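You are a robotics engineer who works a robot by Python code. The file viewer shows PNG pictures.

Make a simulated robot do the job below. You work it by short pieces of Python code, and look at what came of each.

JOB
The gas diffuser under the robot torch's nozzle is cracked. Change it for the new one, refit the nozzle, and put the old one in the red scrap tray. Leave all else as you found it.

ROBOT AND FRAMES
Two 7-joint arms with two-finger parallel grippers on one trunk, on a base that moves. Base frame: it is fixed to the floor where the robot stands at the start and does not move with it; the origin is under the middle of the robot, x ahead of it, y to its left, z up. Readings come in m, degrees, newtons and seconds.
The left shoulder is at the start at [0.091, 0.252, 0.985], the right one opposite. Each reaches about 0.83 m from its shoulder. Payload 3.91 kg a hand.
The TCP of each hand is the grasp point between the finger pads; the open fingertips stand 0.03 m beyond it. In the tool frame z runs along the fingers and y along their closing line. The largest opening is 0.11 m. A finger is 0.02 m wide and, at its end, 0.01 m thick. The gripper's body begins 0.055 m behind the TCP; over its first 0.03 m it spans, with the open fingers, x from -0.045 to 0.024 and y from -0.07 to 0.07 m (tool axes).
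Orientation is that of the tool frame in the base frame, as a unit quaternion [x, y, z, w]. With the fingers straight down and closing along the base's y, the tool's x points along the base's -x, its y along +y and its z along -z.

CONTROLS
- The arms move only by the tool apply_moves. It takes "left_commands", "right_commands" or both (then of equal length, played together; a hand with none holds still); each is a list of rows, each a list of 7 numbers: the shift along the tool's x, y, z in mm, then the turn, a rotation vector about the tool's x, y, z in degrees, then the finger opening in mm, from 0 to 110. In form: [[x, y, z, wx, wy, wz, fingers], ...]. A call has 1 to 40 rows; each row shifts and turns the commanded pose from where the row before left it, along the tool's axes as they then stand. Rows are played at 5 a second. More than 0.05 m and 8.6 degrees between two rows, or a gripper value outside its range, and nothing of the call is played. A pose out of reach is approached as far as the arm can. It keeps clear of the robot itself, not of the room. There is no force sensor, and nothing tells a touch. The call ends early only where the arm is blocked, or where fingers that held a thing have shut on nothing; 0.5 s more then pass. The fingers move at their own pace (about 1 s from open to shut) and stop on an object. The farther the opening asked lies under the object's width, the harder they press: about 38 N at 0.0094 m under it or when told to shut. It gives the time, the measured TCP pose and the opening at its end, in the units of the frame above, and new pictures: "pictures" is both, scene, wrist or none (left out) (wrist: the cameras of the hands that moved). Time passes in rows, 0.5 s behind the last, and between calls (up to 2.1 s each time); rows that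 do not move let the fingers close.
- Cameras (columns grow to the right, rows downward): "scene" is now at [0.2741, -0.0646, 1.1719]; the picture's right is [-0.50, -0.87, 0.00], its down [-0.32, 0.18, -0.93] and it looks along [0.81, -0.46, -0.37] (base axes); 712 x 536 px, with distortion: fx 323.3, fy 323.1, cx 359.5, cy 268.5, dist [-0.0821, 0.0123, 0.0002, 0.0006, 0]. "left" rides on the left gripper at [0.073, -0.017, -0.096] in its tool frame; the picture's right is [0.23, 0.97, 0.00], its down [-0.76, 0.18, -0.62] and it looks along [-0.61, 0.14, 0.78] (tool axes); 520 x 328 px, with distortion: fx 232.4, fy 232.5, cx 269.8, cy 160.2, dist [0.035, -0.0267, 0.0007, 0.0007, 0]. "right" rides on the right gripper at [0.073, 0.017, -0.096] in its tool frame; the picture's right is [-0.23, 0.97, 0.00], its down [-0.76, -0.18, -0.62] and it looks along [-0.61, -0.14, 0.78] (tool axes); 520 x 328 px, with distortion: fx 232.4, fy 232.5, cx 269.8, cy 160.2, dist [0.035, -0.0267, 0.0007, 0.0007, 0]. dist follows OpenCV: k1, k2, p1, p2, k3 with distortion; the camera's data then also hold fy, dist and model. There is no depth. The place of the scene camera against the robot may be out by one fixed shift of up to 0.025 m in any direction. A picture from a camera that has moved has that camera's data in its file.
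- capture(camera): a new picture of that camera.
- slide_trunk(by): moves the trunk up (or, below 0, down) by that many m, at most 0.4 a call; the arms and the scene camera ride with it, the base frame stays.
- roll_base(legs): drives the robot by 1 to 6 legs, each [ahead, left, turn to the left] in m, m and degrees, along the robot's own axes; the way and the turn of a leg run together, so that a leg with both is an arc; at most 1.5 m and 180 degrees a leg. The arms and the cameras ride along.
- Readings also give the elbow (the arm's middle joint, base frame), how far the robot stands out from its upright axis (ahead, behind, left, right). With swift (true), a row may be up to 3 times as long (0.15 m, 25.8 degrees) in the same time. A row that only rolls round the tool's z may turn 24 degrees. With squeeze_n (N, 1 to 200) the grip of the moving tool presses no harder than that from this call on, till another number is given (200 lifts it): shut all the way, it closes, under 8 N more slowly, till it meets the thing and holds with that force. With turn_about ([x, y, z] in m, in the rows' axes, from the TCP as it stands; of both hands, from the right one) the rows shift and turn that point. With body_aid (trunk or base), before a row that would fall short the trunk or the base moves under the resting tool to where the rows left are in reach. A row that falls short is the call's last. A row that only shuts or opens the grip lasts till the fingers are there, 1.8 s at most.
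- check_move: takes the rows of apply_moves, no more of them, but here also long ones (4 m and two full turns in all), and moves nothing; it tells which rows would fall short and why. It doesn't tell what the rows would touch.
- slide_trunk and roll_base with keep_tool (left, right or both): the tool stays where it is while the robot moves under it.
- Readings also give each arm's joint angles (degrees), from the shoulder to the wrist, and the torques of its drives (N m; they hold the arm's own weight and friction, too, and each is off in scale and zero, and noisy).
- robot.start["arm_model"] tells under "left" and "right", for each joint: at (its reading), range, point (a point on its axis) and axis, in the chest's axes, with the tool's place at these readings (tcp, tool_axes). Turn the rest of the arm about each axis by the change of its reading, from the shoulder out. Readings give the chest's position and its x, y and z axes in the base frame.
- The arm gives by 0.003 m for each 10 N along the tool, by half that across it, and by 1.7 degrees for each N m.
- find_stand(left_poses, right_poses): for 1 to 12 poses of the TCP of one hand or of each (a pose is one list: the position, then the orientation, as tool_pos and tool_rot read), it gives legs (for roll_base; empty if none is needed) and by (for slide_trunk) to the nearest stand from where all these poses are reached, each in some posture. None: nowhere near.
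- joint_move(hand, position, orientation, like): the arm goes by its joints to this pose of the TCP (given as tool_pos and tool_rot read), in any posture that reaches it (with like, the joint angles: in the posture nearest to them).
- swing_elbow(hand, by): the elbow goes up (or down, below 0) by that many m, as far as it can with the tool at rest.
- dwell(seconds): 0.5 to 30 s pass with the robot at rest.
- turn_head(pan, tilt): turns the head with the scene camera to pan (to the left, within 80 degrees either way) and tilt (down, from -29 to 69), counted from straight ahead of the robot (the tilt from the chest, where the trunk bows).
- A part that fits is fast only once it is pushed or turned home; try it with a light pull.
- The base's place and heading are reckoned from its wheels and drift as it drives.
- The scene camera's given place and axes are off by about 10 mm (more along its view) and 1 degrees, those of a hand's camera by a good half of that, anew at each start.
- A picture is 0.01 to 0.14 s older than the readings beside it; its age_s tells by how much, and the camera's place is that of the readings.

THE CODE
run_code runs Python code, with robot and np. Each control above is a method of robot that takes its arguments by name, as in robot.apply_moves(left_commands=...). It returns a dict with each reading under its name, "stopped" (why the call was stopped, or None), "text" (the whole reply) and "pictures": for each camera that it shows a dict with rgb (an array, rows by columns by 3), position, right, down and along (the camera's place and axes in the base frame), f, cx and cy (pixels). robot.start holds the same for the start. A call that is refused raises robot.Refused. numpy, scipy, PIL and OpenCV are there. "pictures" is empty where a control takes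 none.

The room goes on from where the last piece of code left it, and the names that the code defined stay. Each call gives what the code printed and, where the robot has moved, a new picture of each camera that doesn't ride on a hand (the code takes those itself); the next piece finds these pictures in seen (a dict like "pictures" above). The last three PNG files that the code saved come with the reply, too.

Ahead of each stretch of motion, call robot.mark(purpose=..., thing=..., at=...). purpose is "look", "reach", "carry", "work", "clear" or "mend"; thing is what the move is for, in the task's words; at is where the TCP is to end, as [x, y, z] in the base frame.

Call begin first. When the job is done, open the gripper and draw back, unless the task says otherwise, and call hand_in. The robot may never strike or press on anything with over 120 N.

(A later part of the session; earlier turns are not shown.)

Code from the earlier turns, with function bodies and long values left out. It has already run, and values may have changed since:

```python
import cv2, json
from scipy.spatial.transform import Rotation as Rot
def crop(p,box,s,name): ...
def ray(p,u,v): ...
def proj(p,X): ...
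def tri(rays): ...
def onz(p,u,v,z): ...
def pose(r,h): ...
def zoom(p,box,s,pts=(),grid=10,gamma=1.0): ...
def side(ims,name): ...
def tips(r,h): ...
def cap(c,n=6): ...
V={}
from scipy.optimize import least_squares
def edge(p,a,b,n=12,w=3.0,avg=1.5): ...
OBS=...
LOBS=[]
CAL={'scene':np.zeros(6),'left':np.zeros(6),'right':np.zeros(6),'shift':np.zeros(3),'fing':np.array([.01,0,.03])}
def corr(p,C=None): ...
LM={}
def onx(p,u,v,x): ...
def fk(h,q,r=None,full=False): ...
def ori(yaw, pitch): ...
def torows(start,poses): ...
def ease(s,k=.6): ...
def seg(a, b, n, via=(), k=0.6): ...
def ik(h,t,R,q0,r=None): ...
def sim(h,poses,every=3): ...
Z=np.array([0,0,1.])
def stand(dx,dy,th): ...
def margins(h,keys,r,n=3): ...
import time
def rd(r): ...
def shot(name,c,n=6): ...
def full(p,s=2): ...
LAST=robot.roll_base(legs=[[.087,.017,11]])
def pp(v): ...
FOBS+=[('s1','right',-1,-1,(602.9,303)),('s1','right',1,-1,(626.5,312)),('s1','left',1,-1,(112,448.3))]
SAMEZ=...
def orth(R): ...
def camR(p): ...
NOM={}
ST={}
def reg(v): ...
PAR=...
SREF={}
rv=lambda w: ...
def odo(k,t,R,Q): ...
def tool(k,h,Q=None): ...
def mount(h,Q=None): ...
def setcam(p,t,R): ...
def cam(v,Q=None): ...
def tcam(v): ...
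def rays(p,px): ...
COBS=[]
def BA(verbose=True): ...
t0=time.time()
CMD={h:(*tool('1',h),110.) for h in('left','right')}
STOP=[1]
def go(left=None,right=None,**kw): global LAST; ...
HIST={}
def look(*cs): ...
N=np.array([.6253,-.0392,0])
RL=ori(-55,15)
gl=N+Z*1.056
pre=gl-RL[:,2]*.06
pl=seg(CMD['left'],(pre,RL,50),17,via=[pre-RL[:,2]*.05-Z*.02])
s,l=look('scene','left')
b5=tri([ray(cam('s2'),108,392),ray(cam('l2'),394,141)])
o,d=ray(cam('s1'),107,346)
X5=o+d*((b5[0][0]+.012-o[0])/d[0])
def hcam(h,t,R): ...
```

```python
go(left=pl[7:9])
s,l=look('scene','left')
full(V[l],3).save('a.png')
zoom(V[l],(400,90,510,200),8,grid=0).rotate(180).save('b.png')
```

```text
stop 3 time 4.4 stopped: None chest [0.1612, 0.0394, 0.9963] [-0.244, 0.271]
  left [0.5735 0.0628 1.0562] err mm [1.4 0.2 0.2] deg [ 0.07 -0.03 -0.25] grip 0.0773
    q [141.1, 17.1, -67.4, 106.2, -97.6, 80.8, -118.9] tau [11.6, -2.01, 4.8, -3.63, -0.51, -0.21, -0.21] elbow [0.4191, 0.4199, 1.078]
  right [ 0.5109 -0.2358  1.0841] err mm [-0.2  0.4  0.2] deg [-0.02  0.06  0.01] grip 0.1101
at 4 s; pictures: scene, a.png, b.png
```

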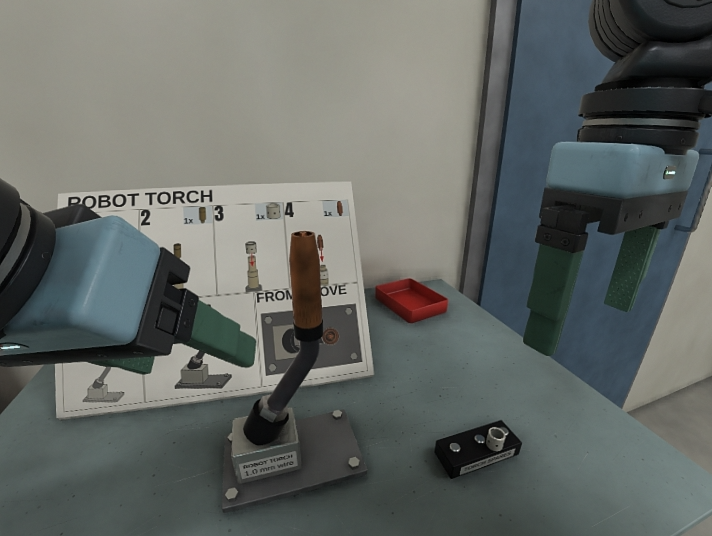

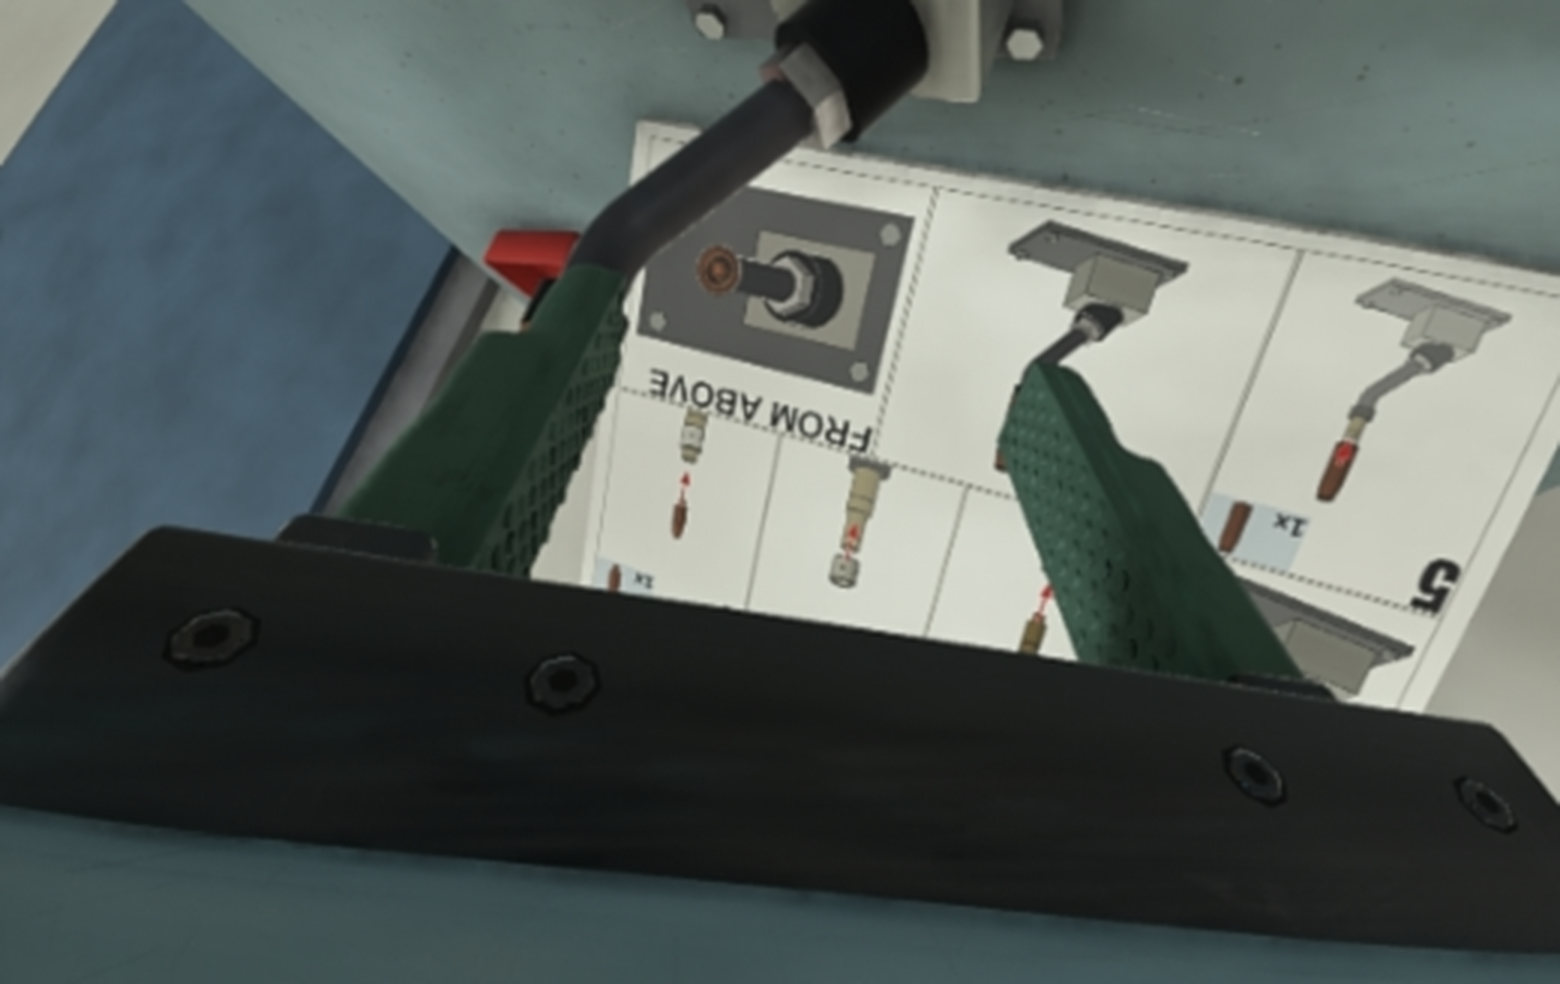

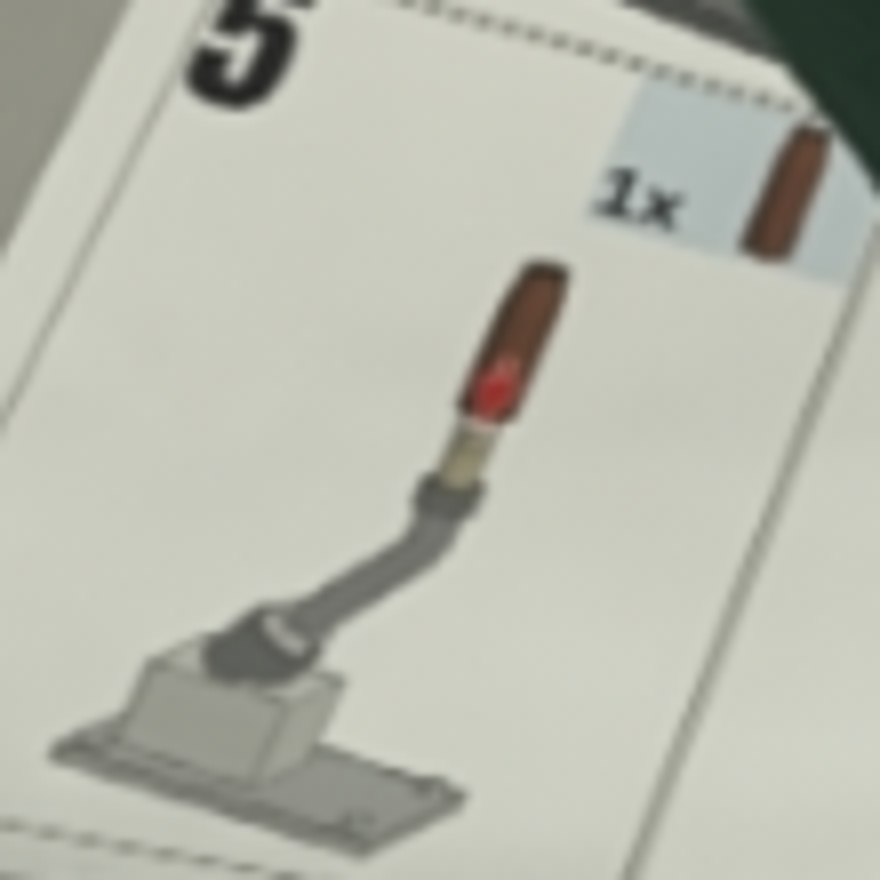

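```python
def sil(c,axis,r,z,s):
    # silhouette point of a vertical cylinder; s=+-1
    v=np.array(axis[:2])-c['position'][:2];D=np.linalg.norm(v);v/=D;n=np.array([-v[1],v[0]])*s
    q=np.array(axis[:2])+r*(n*np.sqrt(1-(r/D)**2)-v*r/D);return proj(c,[q[0],q[1],z])[0]
def siledge(v,axis,r,z0,z1,s,n=6,w=2.5):
    c=cam(v);return edge(V[v],sil(c,axis,r,z0,s),sil(c,axis,r,z1,s),n,w)
def sdist(c,axis,px):
    d=rays(c,px);k=np.array(axis[:2])-c['position'][:2];return np.abs(d[:,0]*k[1]-d[:,1]*k[0])/np.linalg.norm(d[:,:2],axis=1)
for v,s in(('l2',-1),('s1',1),('s1',-1),('s0',1),('s0',-1)):print(v,s,sdist(cam(v),N,siledge(v,N,.0125,1.035,1.07,s,w=4))*1000)
a=CMD['left']
p1=seg(a,(gl,RL,50),13,via=[pre-RL[:,2]*.012,pre])
rr=seg(a,(gl,RL,50),9,k=.4)
p1=[(p[0],)+rr[min(i,8)][1:] for i,p in enumerate(p1)]
for t,R,g in p1:
    pts=np.array([t+R@[x,s*g/2000,z] for x in(-.01,.01) for s in(-1,1) for z in np.linspace(-.03,.03,7)])
    print(round((np.linalg.norm((pts-N)[:,:2],axis=1).min()-.0125)*1000),end=' ')
print(np.abs(torows(a,p1)).max(0),np.linalg.norm(np.array(torows(a,p1))[:,3:6],axis=1).max())
```

```text
l2 -1 [12.955  13.0698 13.0566 12.9227 12.9187 12.9204]
s1 1 [11.9658 13.1067 12.7468 14.8179 12.5759 12.33  ]
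s1 -1 [13.0459 12.7764 12.9555 14.1906 12.5059 12.7608]
s0 1 [12.5891 12.5622 12.3734 11.8518 12.1289 12.2428]
s0 -1 [13.1618 14.4959 13.0929 12.8112 12.8893 12.9551]
54 48 43 37 31 26 21 16 13 12 12 12 13 [ 5.7363  6.0136 10.9201  2.6433  4.0556  3.4405 75.4805] 5.939025561194322
at 4 s; pictures: none, as the robot has not moved
```

```python
go(left=p1)
s,l=look('scene','left')
full(V[l],3).save('a.png')
zoom(V[s],(200,200,380,380),6).save('b.png')
```

```text
stop 4 time 7.3 stopped: None chest [0.1613, 0.0394, 0.9963] [-0.244, 0.271]
  left [ 0.6253 -0.0393  1.0565] err mm [ 0.  -0.1  0.5] deg [ 0.1  -0.32  0.11] grip 0.0492
    q [126.8, 11.1, -69.3, 102.3, -123.2, 43.5, -143.5] tau [12.88, -2.51, 5.85, -2.82, -0.33, -0.43, -0.15] elbow [0.4462, 0.3892, 0.9975]
  right [ 0.511  -0.2357  1.084 ] err mm [-0.1  0.5  0.1] deg [-0.02  0.06  0.01] grip 0.1101
at 7 s; pictures: scene, a.png, b.png
```

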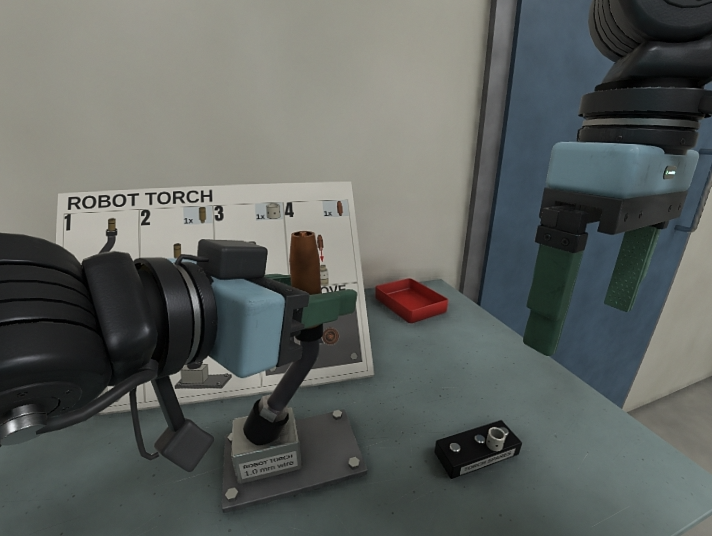

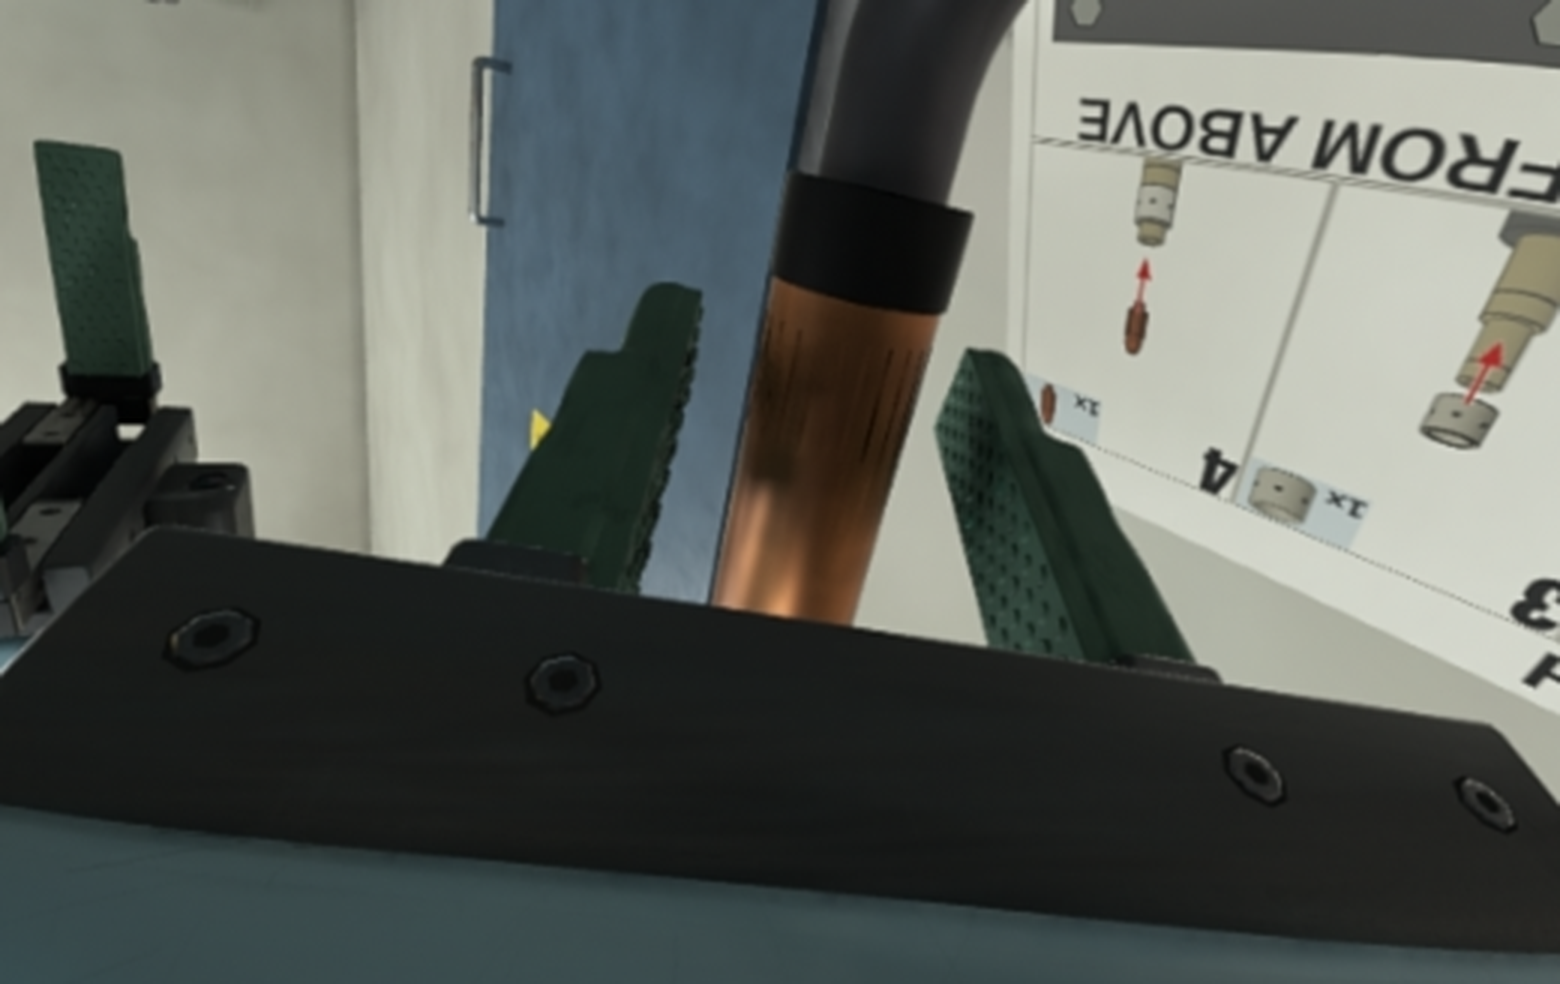

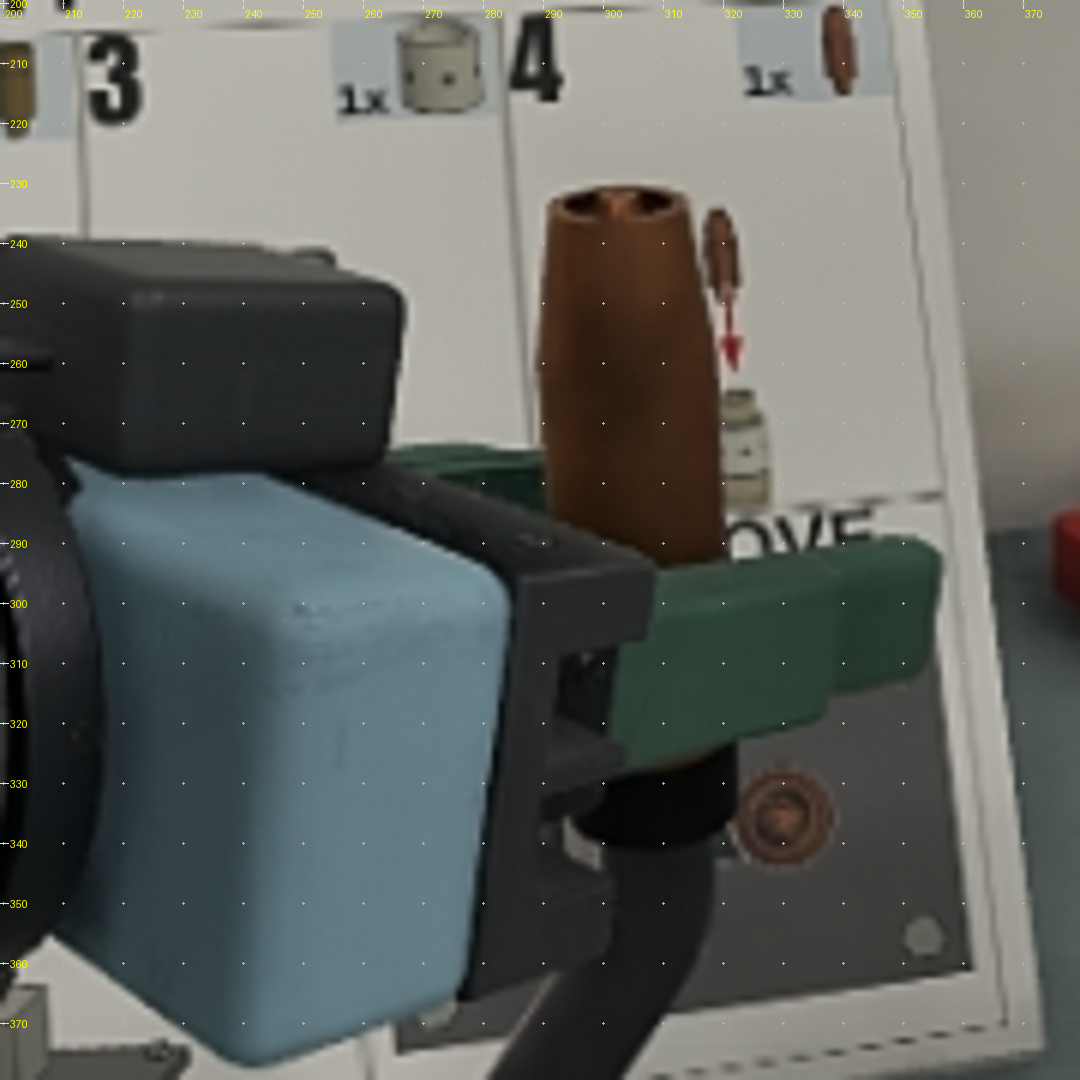

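```python
c=cam('l4')
pts=[]
for s in(-1,1):
    e=siledge('l4',N,.01275,1.032,1.078,s,10,3);pts+=list(e);print(s,(sdist(c,N,e)*1000).round(2))
    e=siledge('l4',N,.0133,1.017,1.026,s,4,3);pts+=list(e);print(' ring',s,(sdist(c,N,e)*1000).round(2))
hw,dy,zt=PAR['fing'];w=LAST['left_grip_width']/2
fp=proj(tcam('l4'),[[sx*hw,sy*(w+dy),zt] for sx in(1,-1) for sy in(-1,1)])
t,R=tool('4','right');rp=proj(c,[t+R@[sx*hw,-(.055+dy),zt] for sx in(1,-1)])
print(fp,rp)
side([zoom(V['l4'],(200,45,345,215),7,pts+list(fp),gamma=.6),zoom(V['l4'],(0,35,55,90),7,rp,gamma=.6)],'a.png')
```

```text
-1 [13.76 13.51 13.03 12.67 13.74 12.95 12.86 13.75 13.81 13.78]
 ring -1 [14.12 14.09 14.14 14.11]
1 [11.75 11.83 11.77 11.8  11.74 11.73 11.66 11.63 11.65 11.62]
 ring 1 [12.32 12.35 12.38 12.37]
[[234.5733  96.4883]
 [321.3024 114.9798]
 [230.33   126.6747]
 [310.2042 142.2148]] [[ 8.9526 45.7725]
 [35.2619 49.2818]]
at 7 s; pictures: a.png
```

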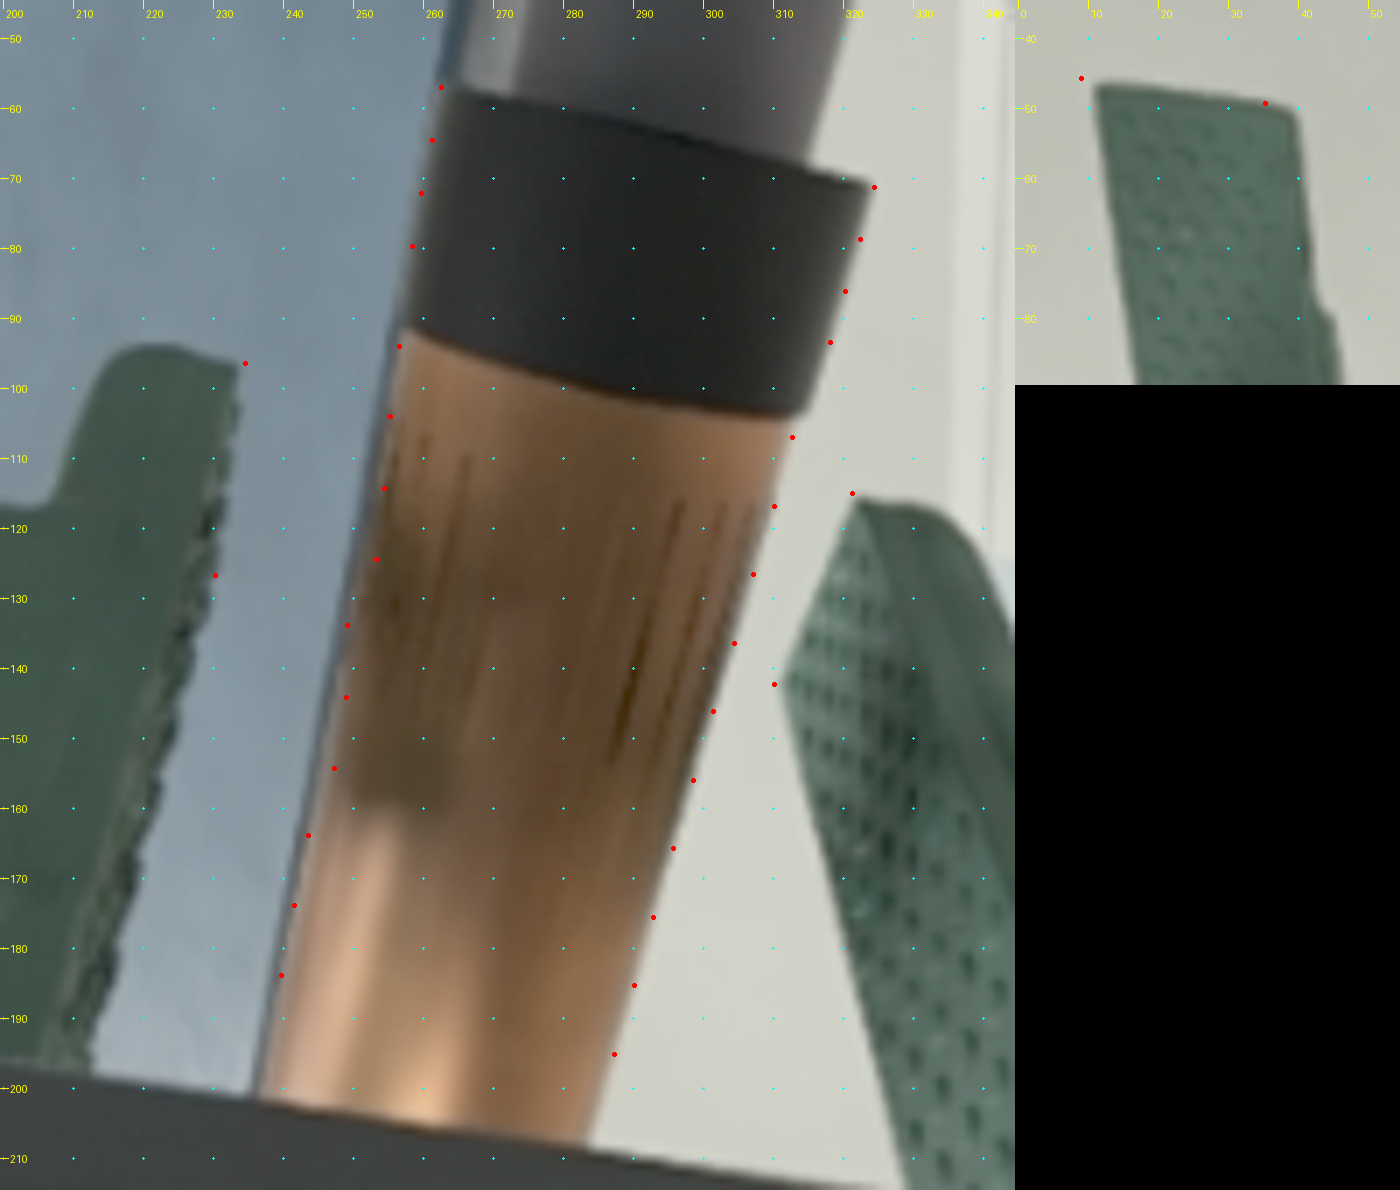

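```python
t,R=tool('4','left');off=R.T@(N+Z*t[2]-t);print(off*1000)
dy_=off[1]-.00065
gl=CMD['left'][0]+RL[:,1]*dy_
go(left=[(gl,RL,34),(gl,RL,0)])
s,l=look('scene','left')
side([zoom(V['l4'],(200,45,345,215),5,gamma=.6),zoom(V[l],(200,45,345,215),5,gamma=.6)],'a.png')
```

```text
[ 0.0432 -0.656  -0.1749]
stop 5 time 7.9 stopped: None chest [0.1611, 0.0394, 0.9963] [-0.244, 0.271]
  left [ 0.6248 -0.0394  1.055 ] err mm [ 0.6  0.5 -1. ] deg [ 0.14 -0.24  0.08] grip 0.0248
    q [126.8, 11.0, -69.3, 102.3, -123.4, 43.6, -143.3] tau [12.66, -1.79, 5.28, -2.94, -0.5, -0.31, -0.13] elbow [0.4435, 0.3897, 0.9986]
  right [ 0.5108 -0.2358  1.0841] err mm [-0.3  0.4  0.2] deg [-0.02  0.06  0.01] grip 0.1101
at 8 s; pictures: scene, a.png
```

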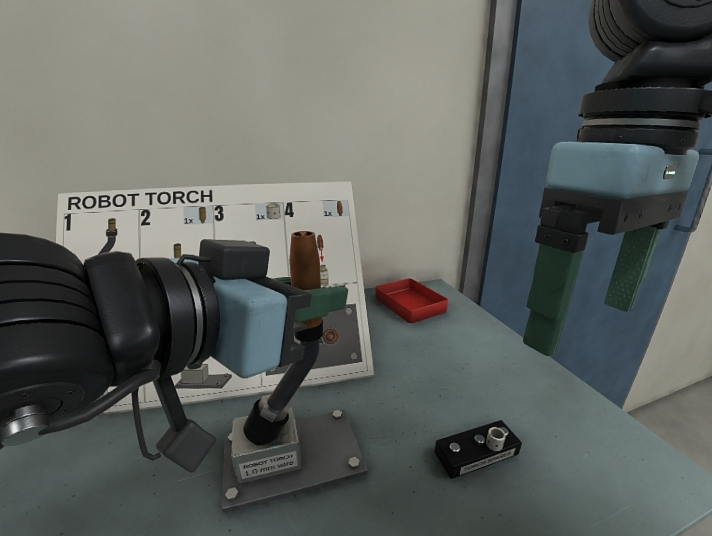

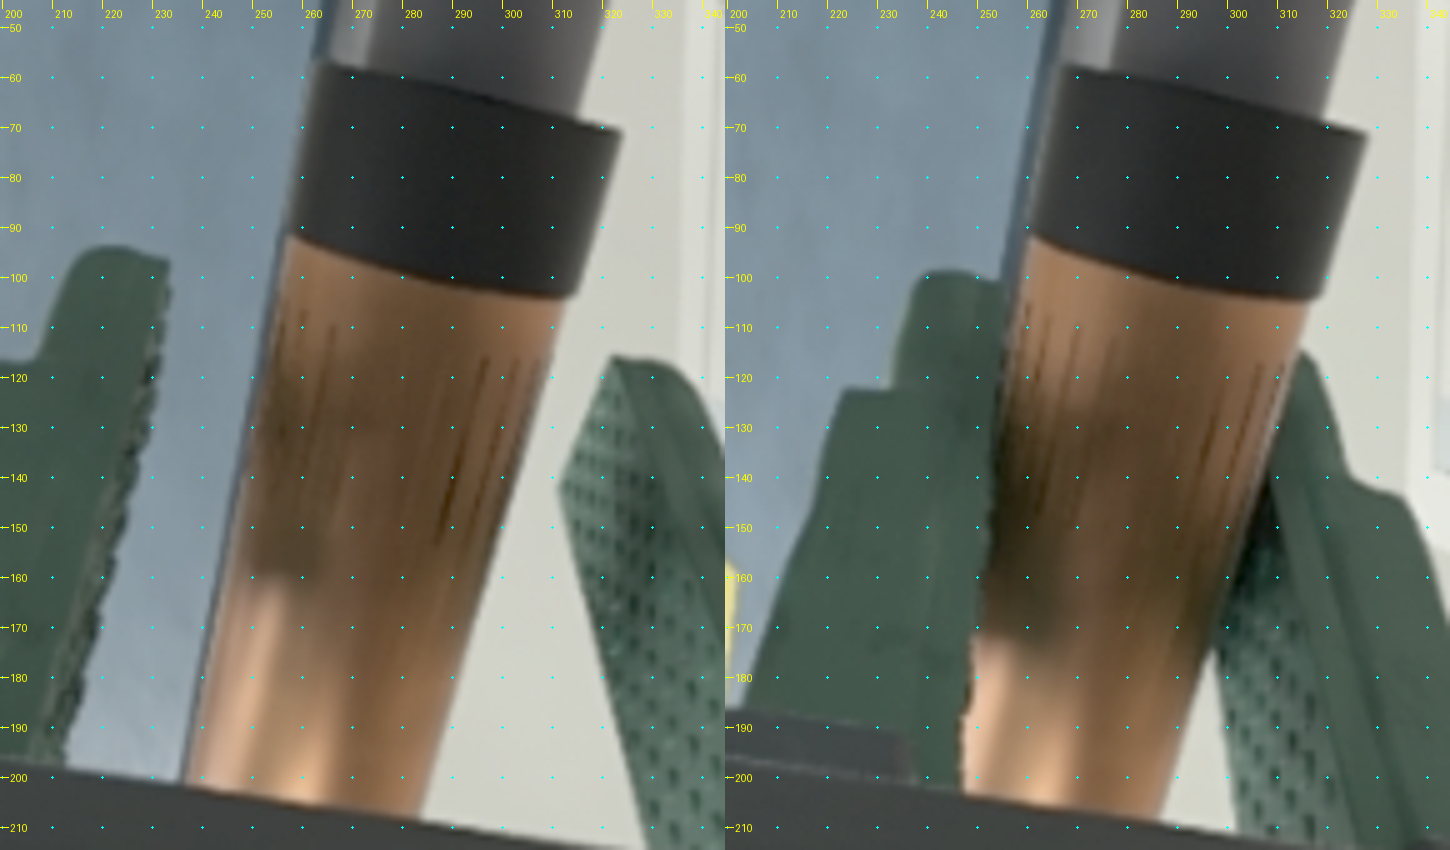

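```python
robot.mark(purpose='work',thing='nozzle',at=(gl+Z*.098).tolist())
go(left=seg(CMD['left'],(gl+Z*.008,RL,0),4,k=0))
s,l=look('scene','left')
side([zoom(V['l5'],(200,25,345,215),5,gamma=.6),zoom(V[l],(200,25,345,215),5,gamma=.6)],'a.png')
```

```text
stop 6 time 9.1 stopped: None chest [0.1616, 0.0393, 0.9962] [-0.244, 0.271]
  left [ 0.6257 -0.0403  1.0574] err mm [ 1.5 -0.4 -6.6] deg [0.41 0.27 0.08] grip 0.0247
    q [127.2, 10.9, -69.2, 102.1, -122.4, 44.0, -143.5] tau [16.58, -1.45, 10.96, -4.55, -1.49, -1.68, -0.25] elbow [0.4449, 0.3878, 1.0014]
  right [ 0.5112 -0.2359  1.0841] err mm [0.1 0.3 0.2] deg [-0.02  0.06  0.01] grip 0.1101
at 9 s; pictures: scene, a.png
```

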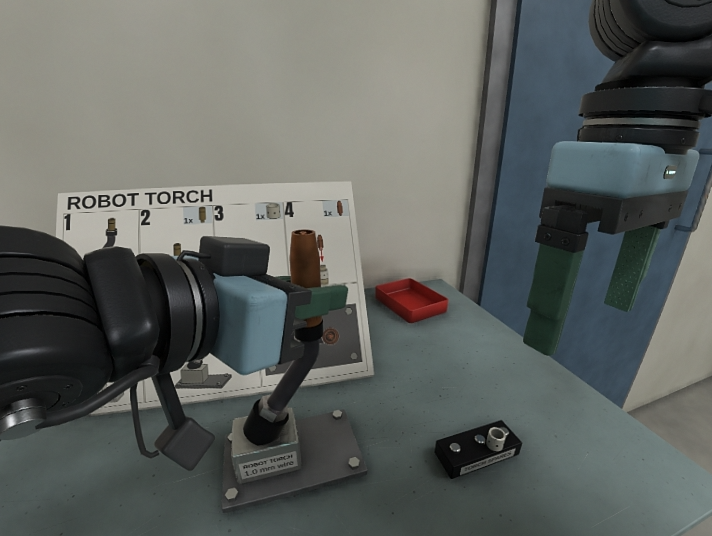

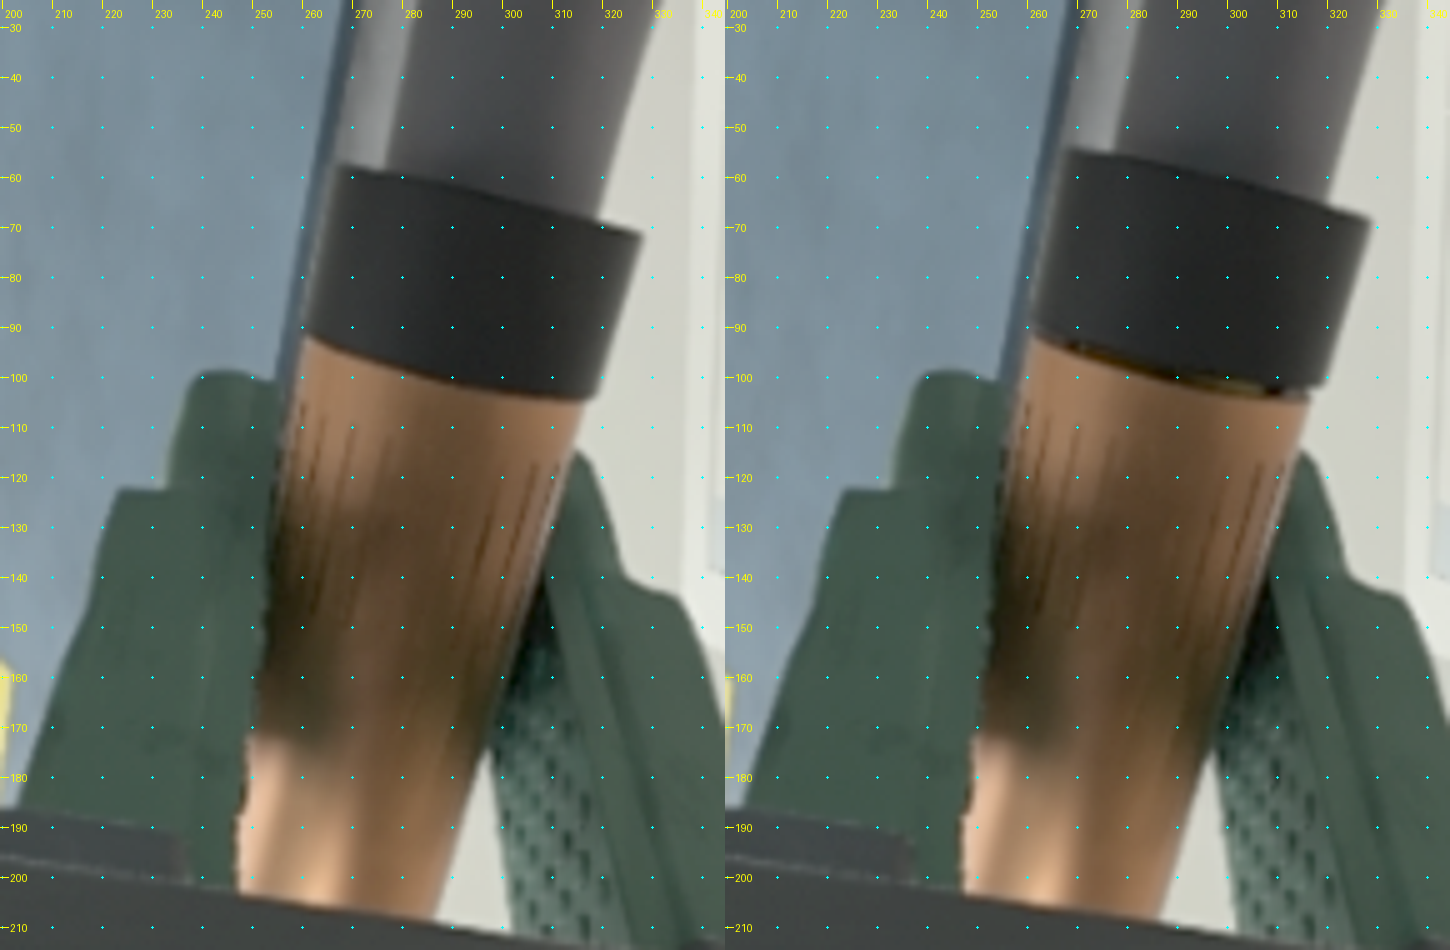

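```python
def jac(h,q,r):
    t,R=fk(h,q,r);J=np.zeros((6,7))
    for i in range(7):
        d=np.array(q,float);d[i]+=.1;a,B=fk(h,d,r);J[:3,i]=(a-t)/np.radians(.1);J[3:,i]=Rot.from_matrix(B@R.T).as_rotvec()/np.radians(.1)
    return J
def force(h,k,k0):
    r=HIST[k][0];J=jac(h,r[h+'_joint angles'],r);dt=np.array(r[h+'_joint torques'])-HIST[k0][0][h+'_joint torques']
    w=1/np.array([.5,.5,.5,.5,.15,.15,.1]);return np.linalg.lstsq(J[:3].T*w[:,None],dt*w,rcond=None)[0].round(1)
def fkp(h,k):return fk(h,HIST[k][0][h+'_joint angles'],HIST[2][0])
print('force by hand',force('left',6,5))
go(left=seg(CMD['left'],(gl+Z*.020,RL,0),4,k=0))
print('force by hand',force('left',STOP[0],5),(fkp('left',STOP[0])[0]-fkp('left',5)[0])*1000)
s,l=look('scene','left')
side([zoom(V['l5'],(200,0,345,215),5,gamma=.6),zoom(V[l],(200,0,345,215),5,gamma=.6)],'a.png')
```

```text
force by hand [ 3.5 -1.2 10.6]
stop 7 time 10.2 stopped: None chest [0.1612, 0.0396, 0.9963] [-0.244, 0.271]
  left [ 0.6241 -0.0403  1.0737] err mm [-0.1 -0.4 -2.3] deg [ 0.23 -0.12  0.3 ] grip 0.0248
    q [128.9, 10.6, -68.3, 101.1, -120.6, 44.4, -144.2] tau [13.81, -1.96, 6.55, -3.48, -0.78, -0.89, -0.33] elbow [0.4454, 0.3851, 1.0093]
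  right [ 0.5109 -0.2355  1.0839] err mm [-0.2  0.7 -0. ] deg [-0.02  0.06  0.01] grip 0.1101
force by hand [ 1.7 -1.9  3.1] [-0.91   -0.0607 18.4914]
at 10 s; pictures: scene, a.png
```

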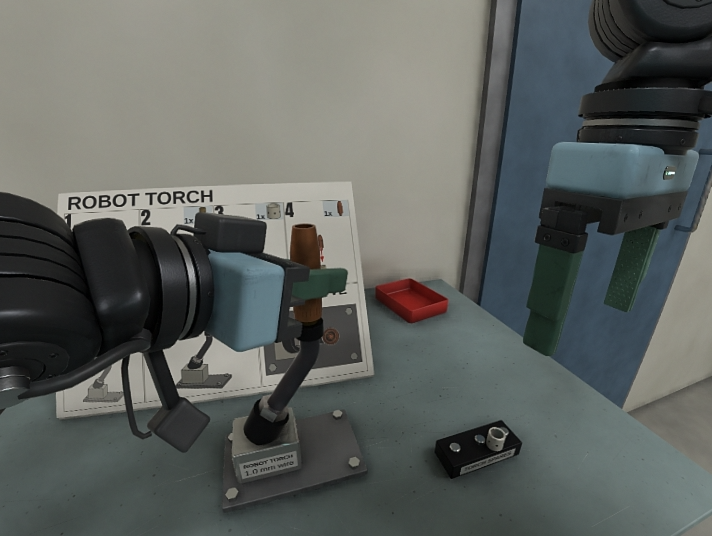

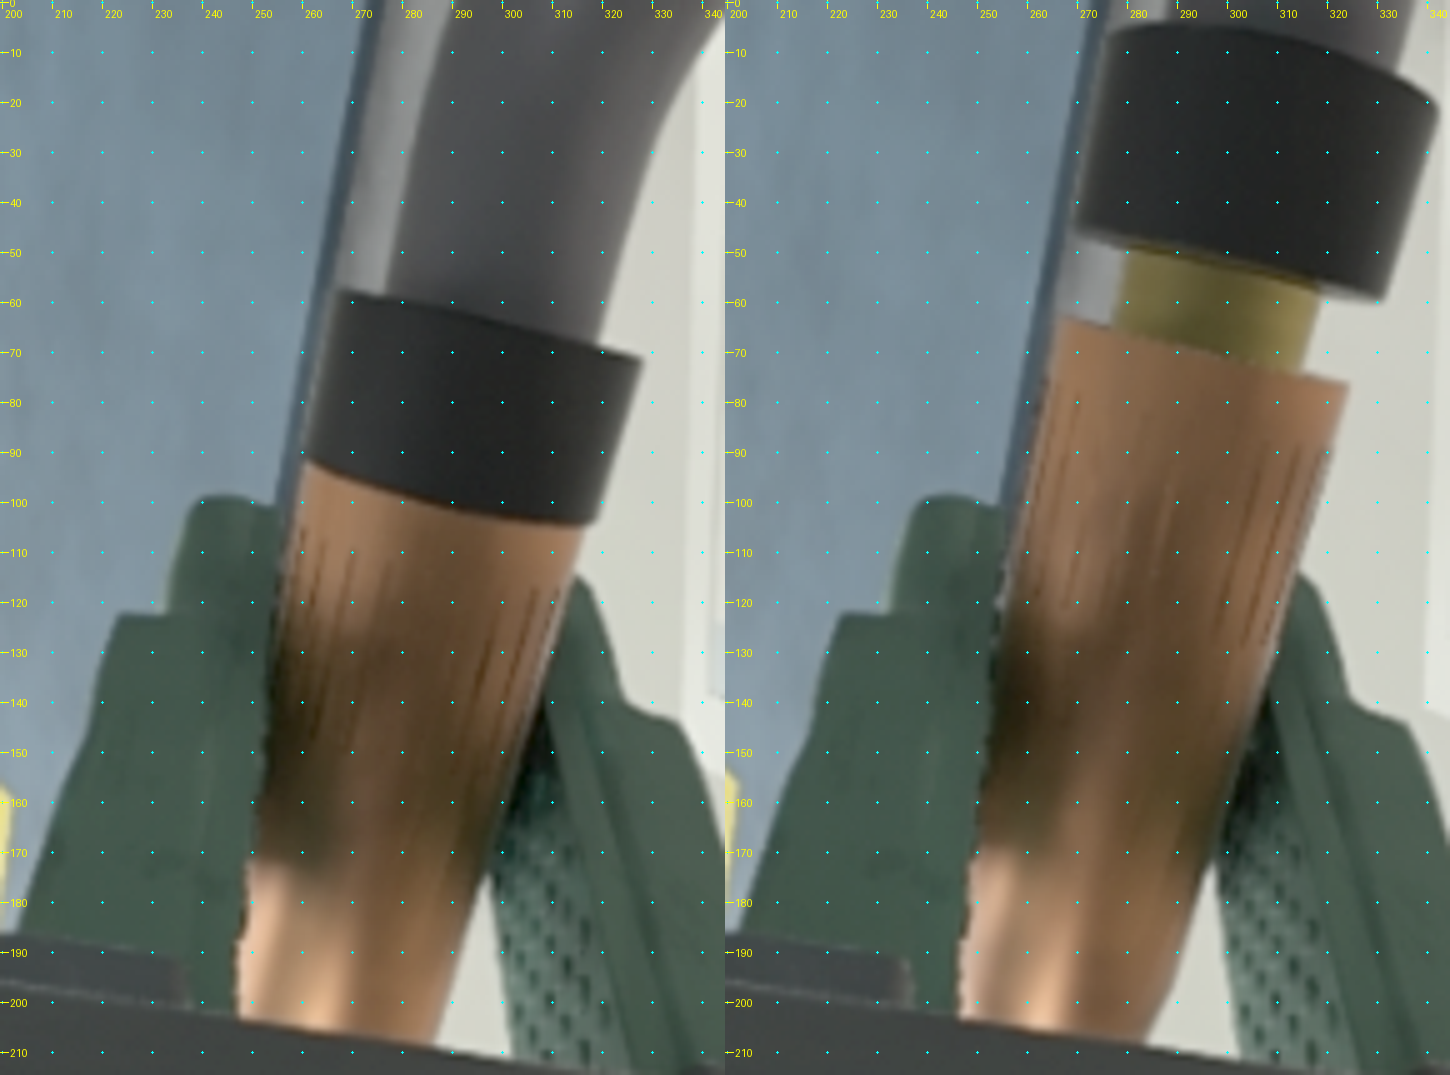

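```python
go(left=seg(CMD['left'],(gl+Z*.030,RL,0),3,k=0))
print('force by hand',force('left',STOP[0],5),(fkp('left',STOP[0])[0]-fkp('left',5)[0])*1000)
s,l=look('scene','left')
side([zoom(V['l7'],(200,0,345,215),5,gamma=.6),zoom(V[l],(200,0,345,215),5,gamma=.6)],'a.png')
```

```text
stop 8 time 11.1 stopped: None chest [0.1615, 0.0395, 0.9963] [-0.244, 0.271]
  left [ 0.6236 -0.0398  1.0847] err mm [-0.6  0.1 -1.3] deg [ 0.06 -0.19  0.02] grip 0.0247
    q [130.1, 10.4, -67.8, 100.4, -119.1, 44.8, -144.7] tau [14.2, -2.67, 7.58, -3.23, -0.76, -0.91, -0.15] elbow [0.4431, 0.3857, 1.0144]
  right [ 0.5112 -0.2356  1.0841] err mm [0.1 0.6 0.2] deg [-0.02  0.06  0.01] grip 0.1101
force by hand [ 0.7 -1.8  4. ] [-1.5234 -0.0003 28.7882]
at 11 s; pictures: scene, a.png
```

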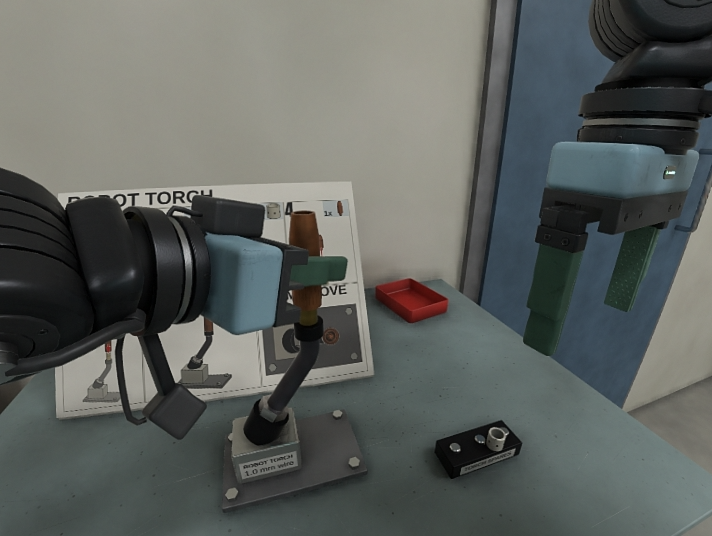

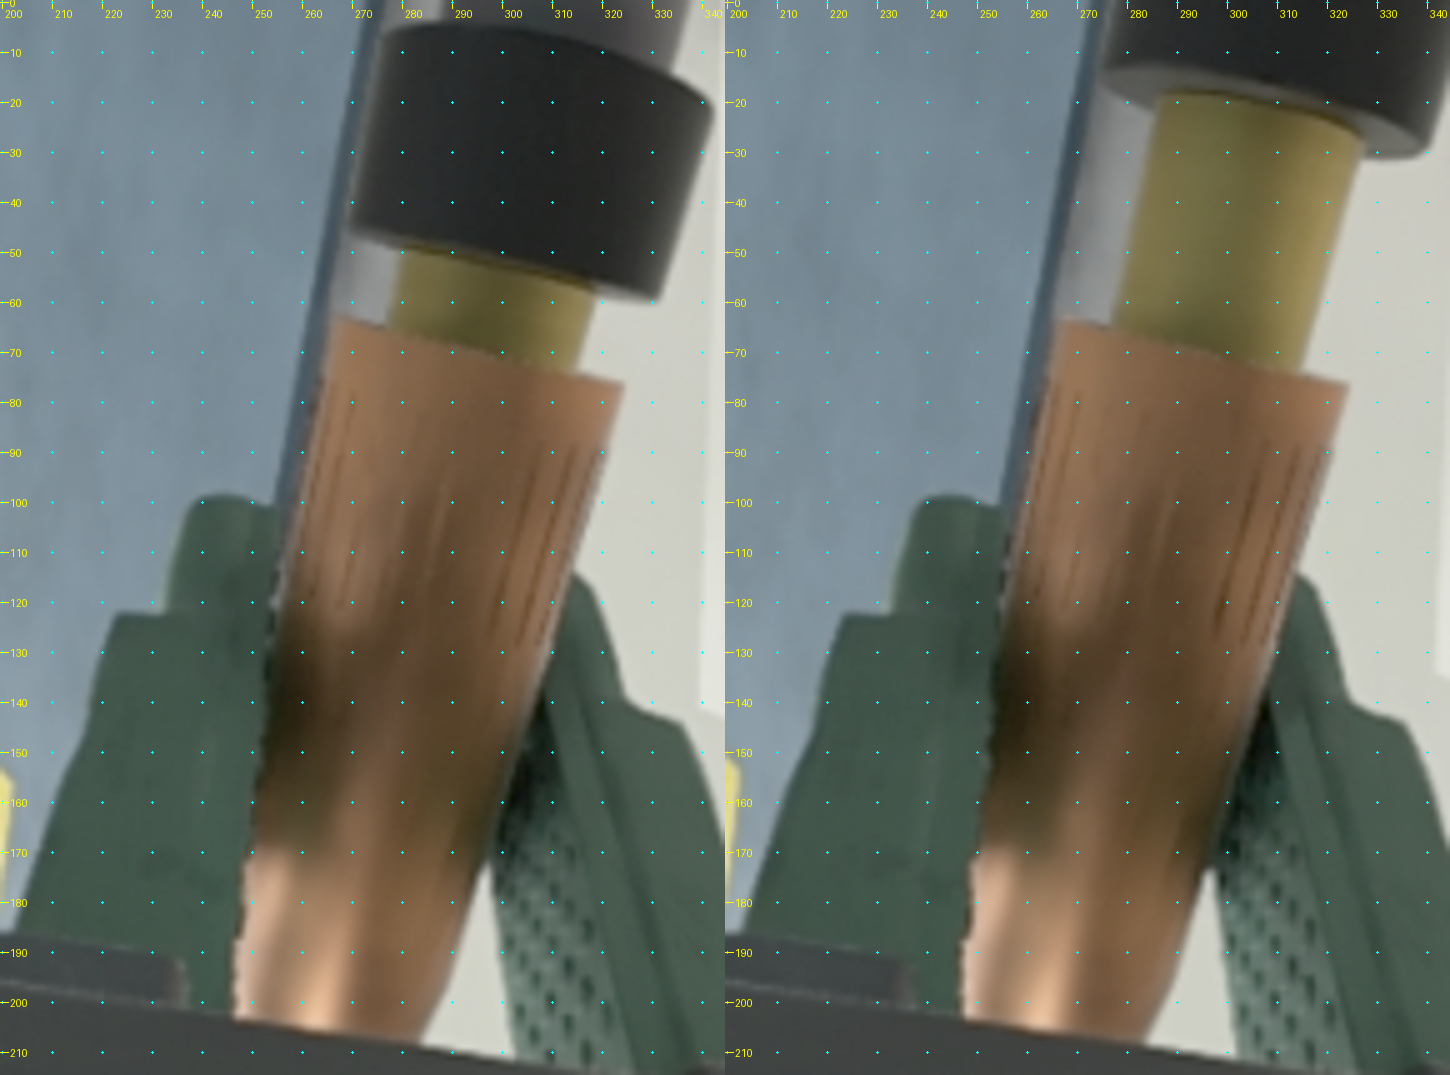

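```python
robot.mark(purpose='work',thing='nozzle',at=(gl+Z*.108).tolist())
go(left=seg(CMD['left'],(gl+Z*.108,RL,0),10,k=.3))
print('force by hand',force('left',STOP[0],5),(fkp('left',STOP[0])[0]-fkp('left',5)[0])*1000)
s,l=look('scene','left')
side([zoom(V[s],(250,110,360,350),5,gamma=.8),zoom(V[l],(200,0,365,215),5,gamma=.6)],'a.png')
zoom(V[s],(275,225,335,335),12,gamma=.8).save('b.png')
```

```text
stop 9 time 13.6 stopped: None chest [0.1613, 0.0395, 0.9963] [-0.244, 0.271]
  left [ 0.6258 -0.0381  1.1653] err mm [1.6 1.8 1.3] deg [ 0.02 -0.27  0.05] grip 0.0247
    q [138.5, 7.9, -63.3, 92.0, -107.9, 48.3, -150.8] tau [12.71, -1.93, 5.25, -3.1, -0.47, -0.68, -0.06] elbow [0.442, 0.3714, 1.0652]
  right [ 0.511  -0.2357  1.084 ] err mm [-0.1  0.5  0.1] deg [-0.02  0.06  0.01] grip 0.1101
force by hand [ 0.9 -1.7  0.9] [ -0.8823   1.3583 109.1774]
at 14 s; pictures: scene, a.png, b.png
```

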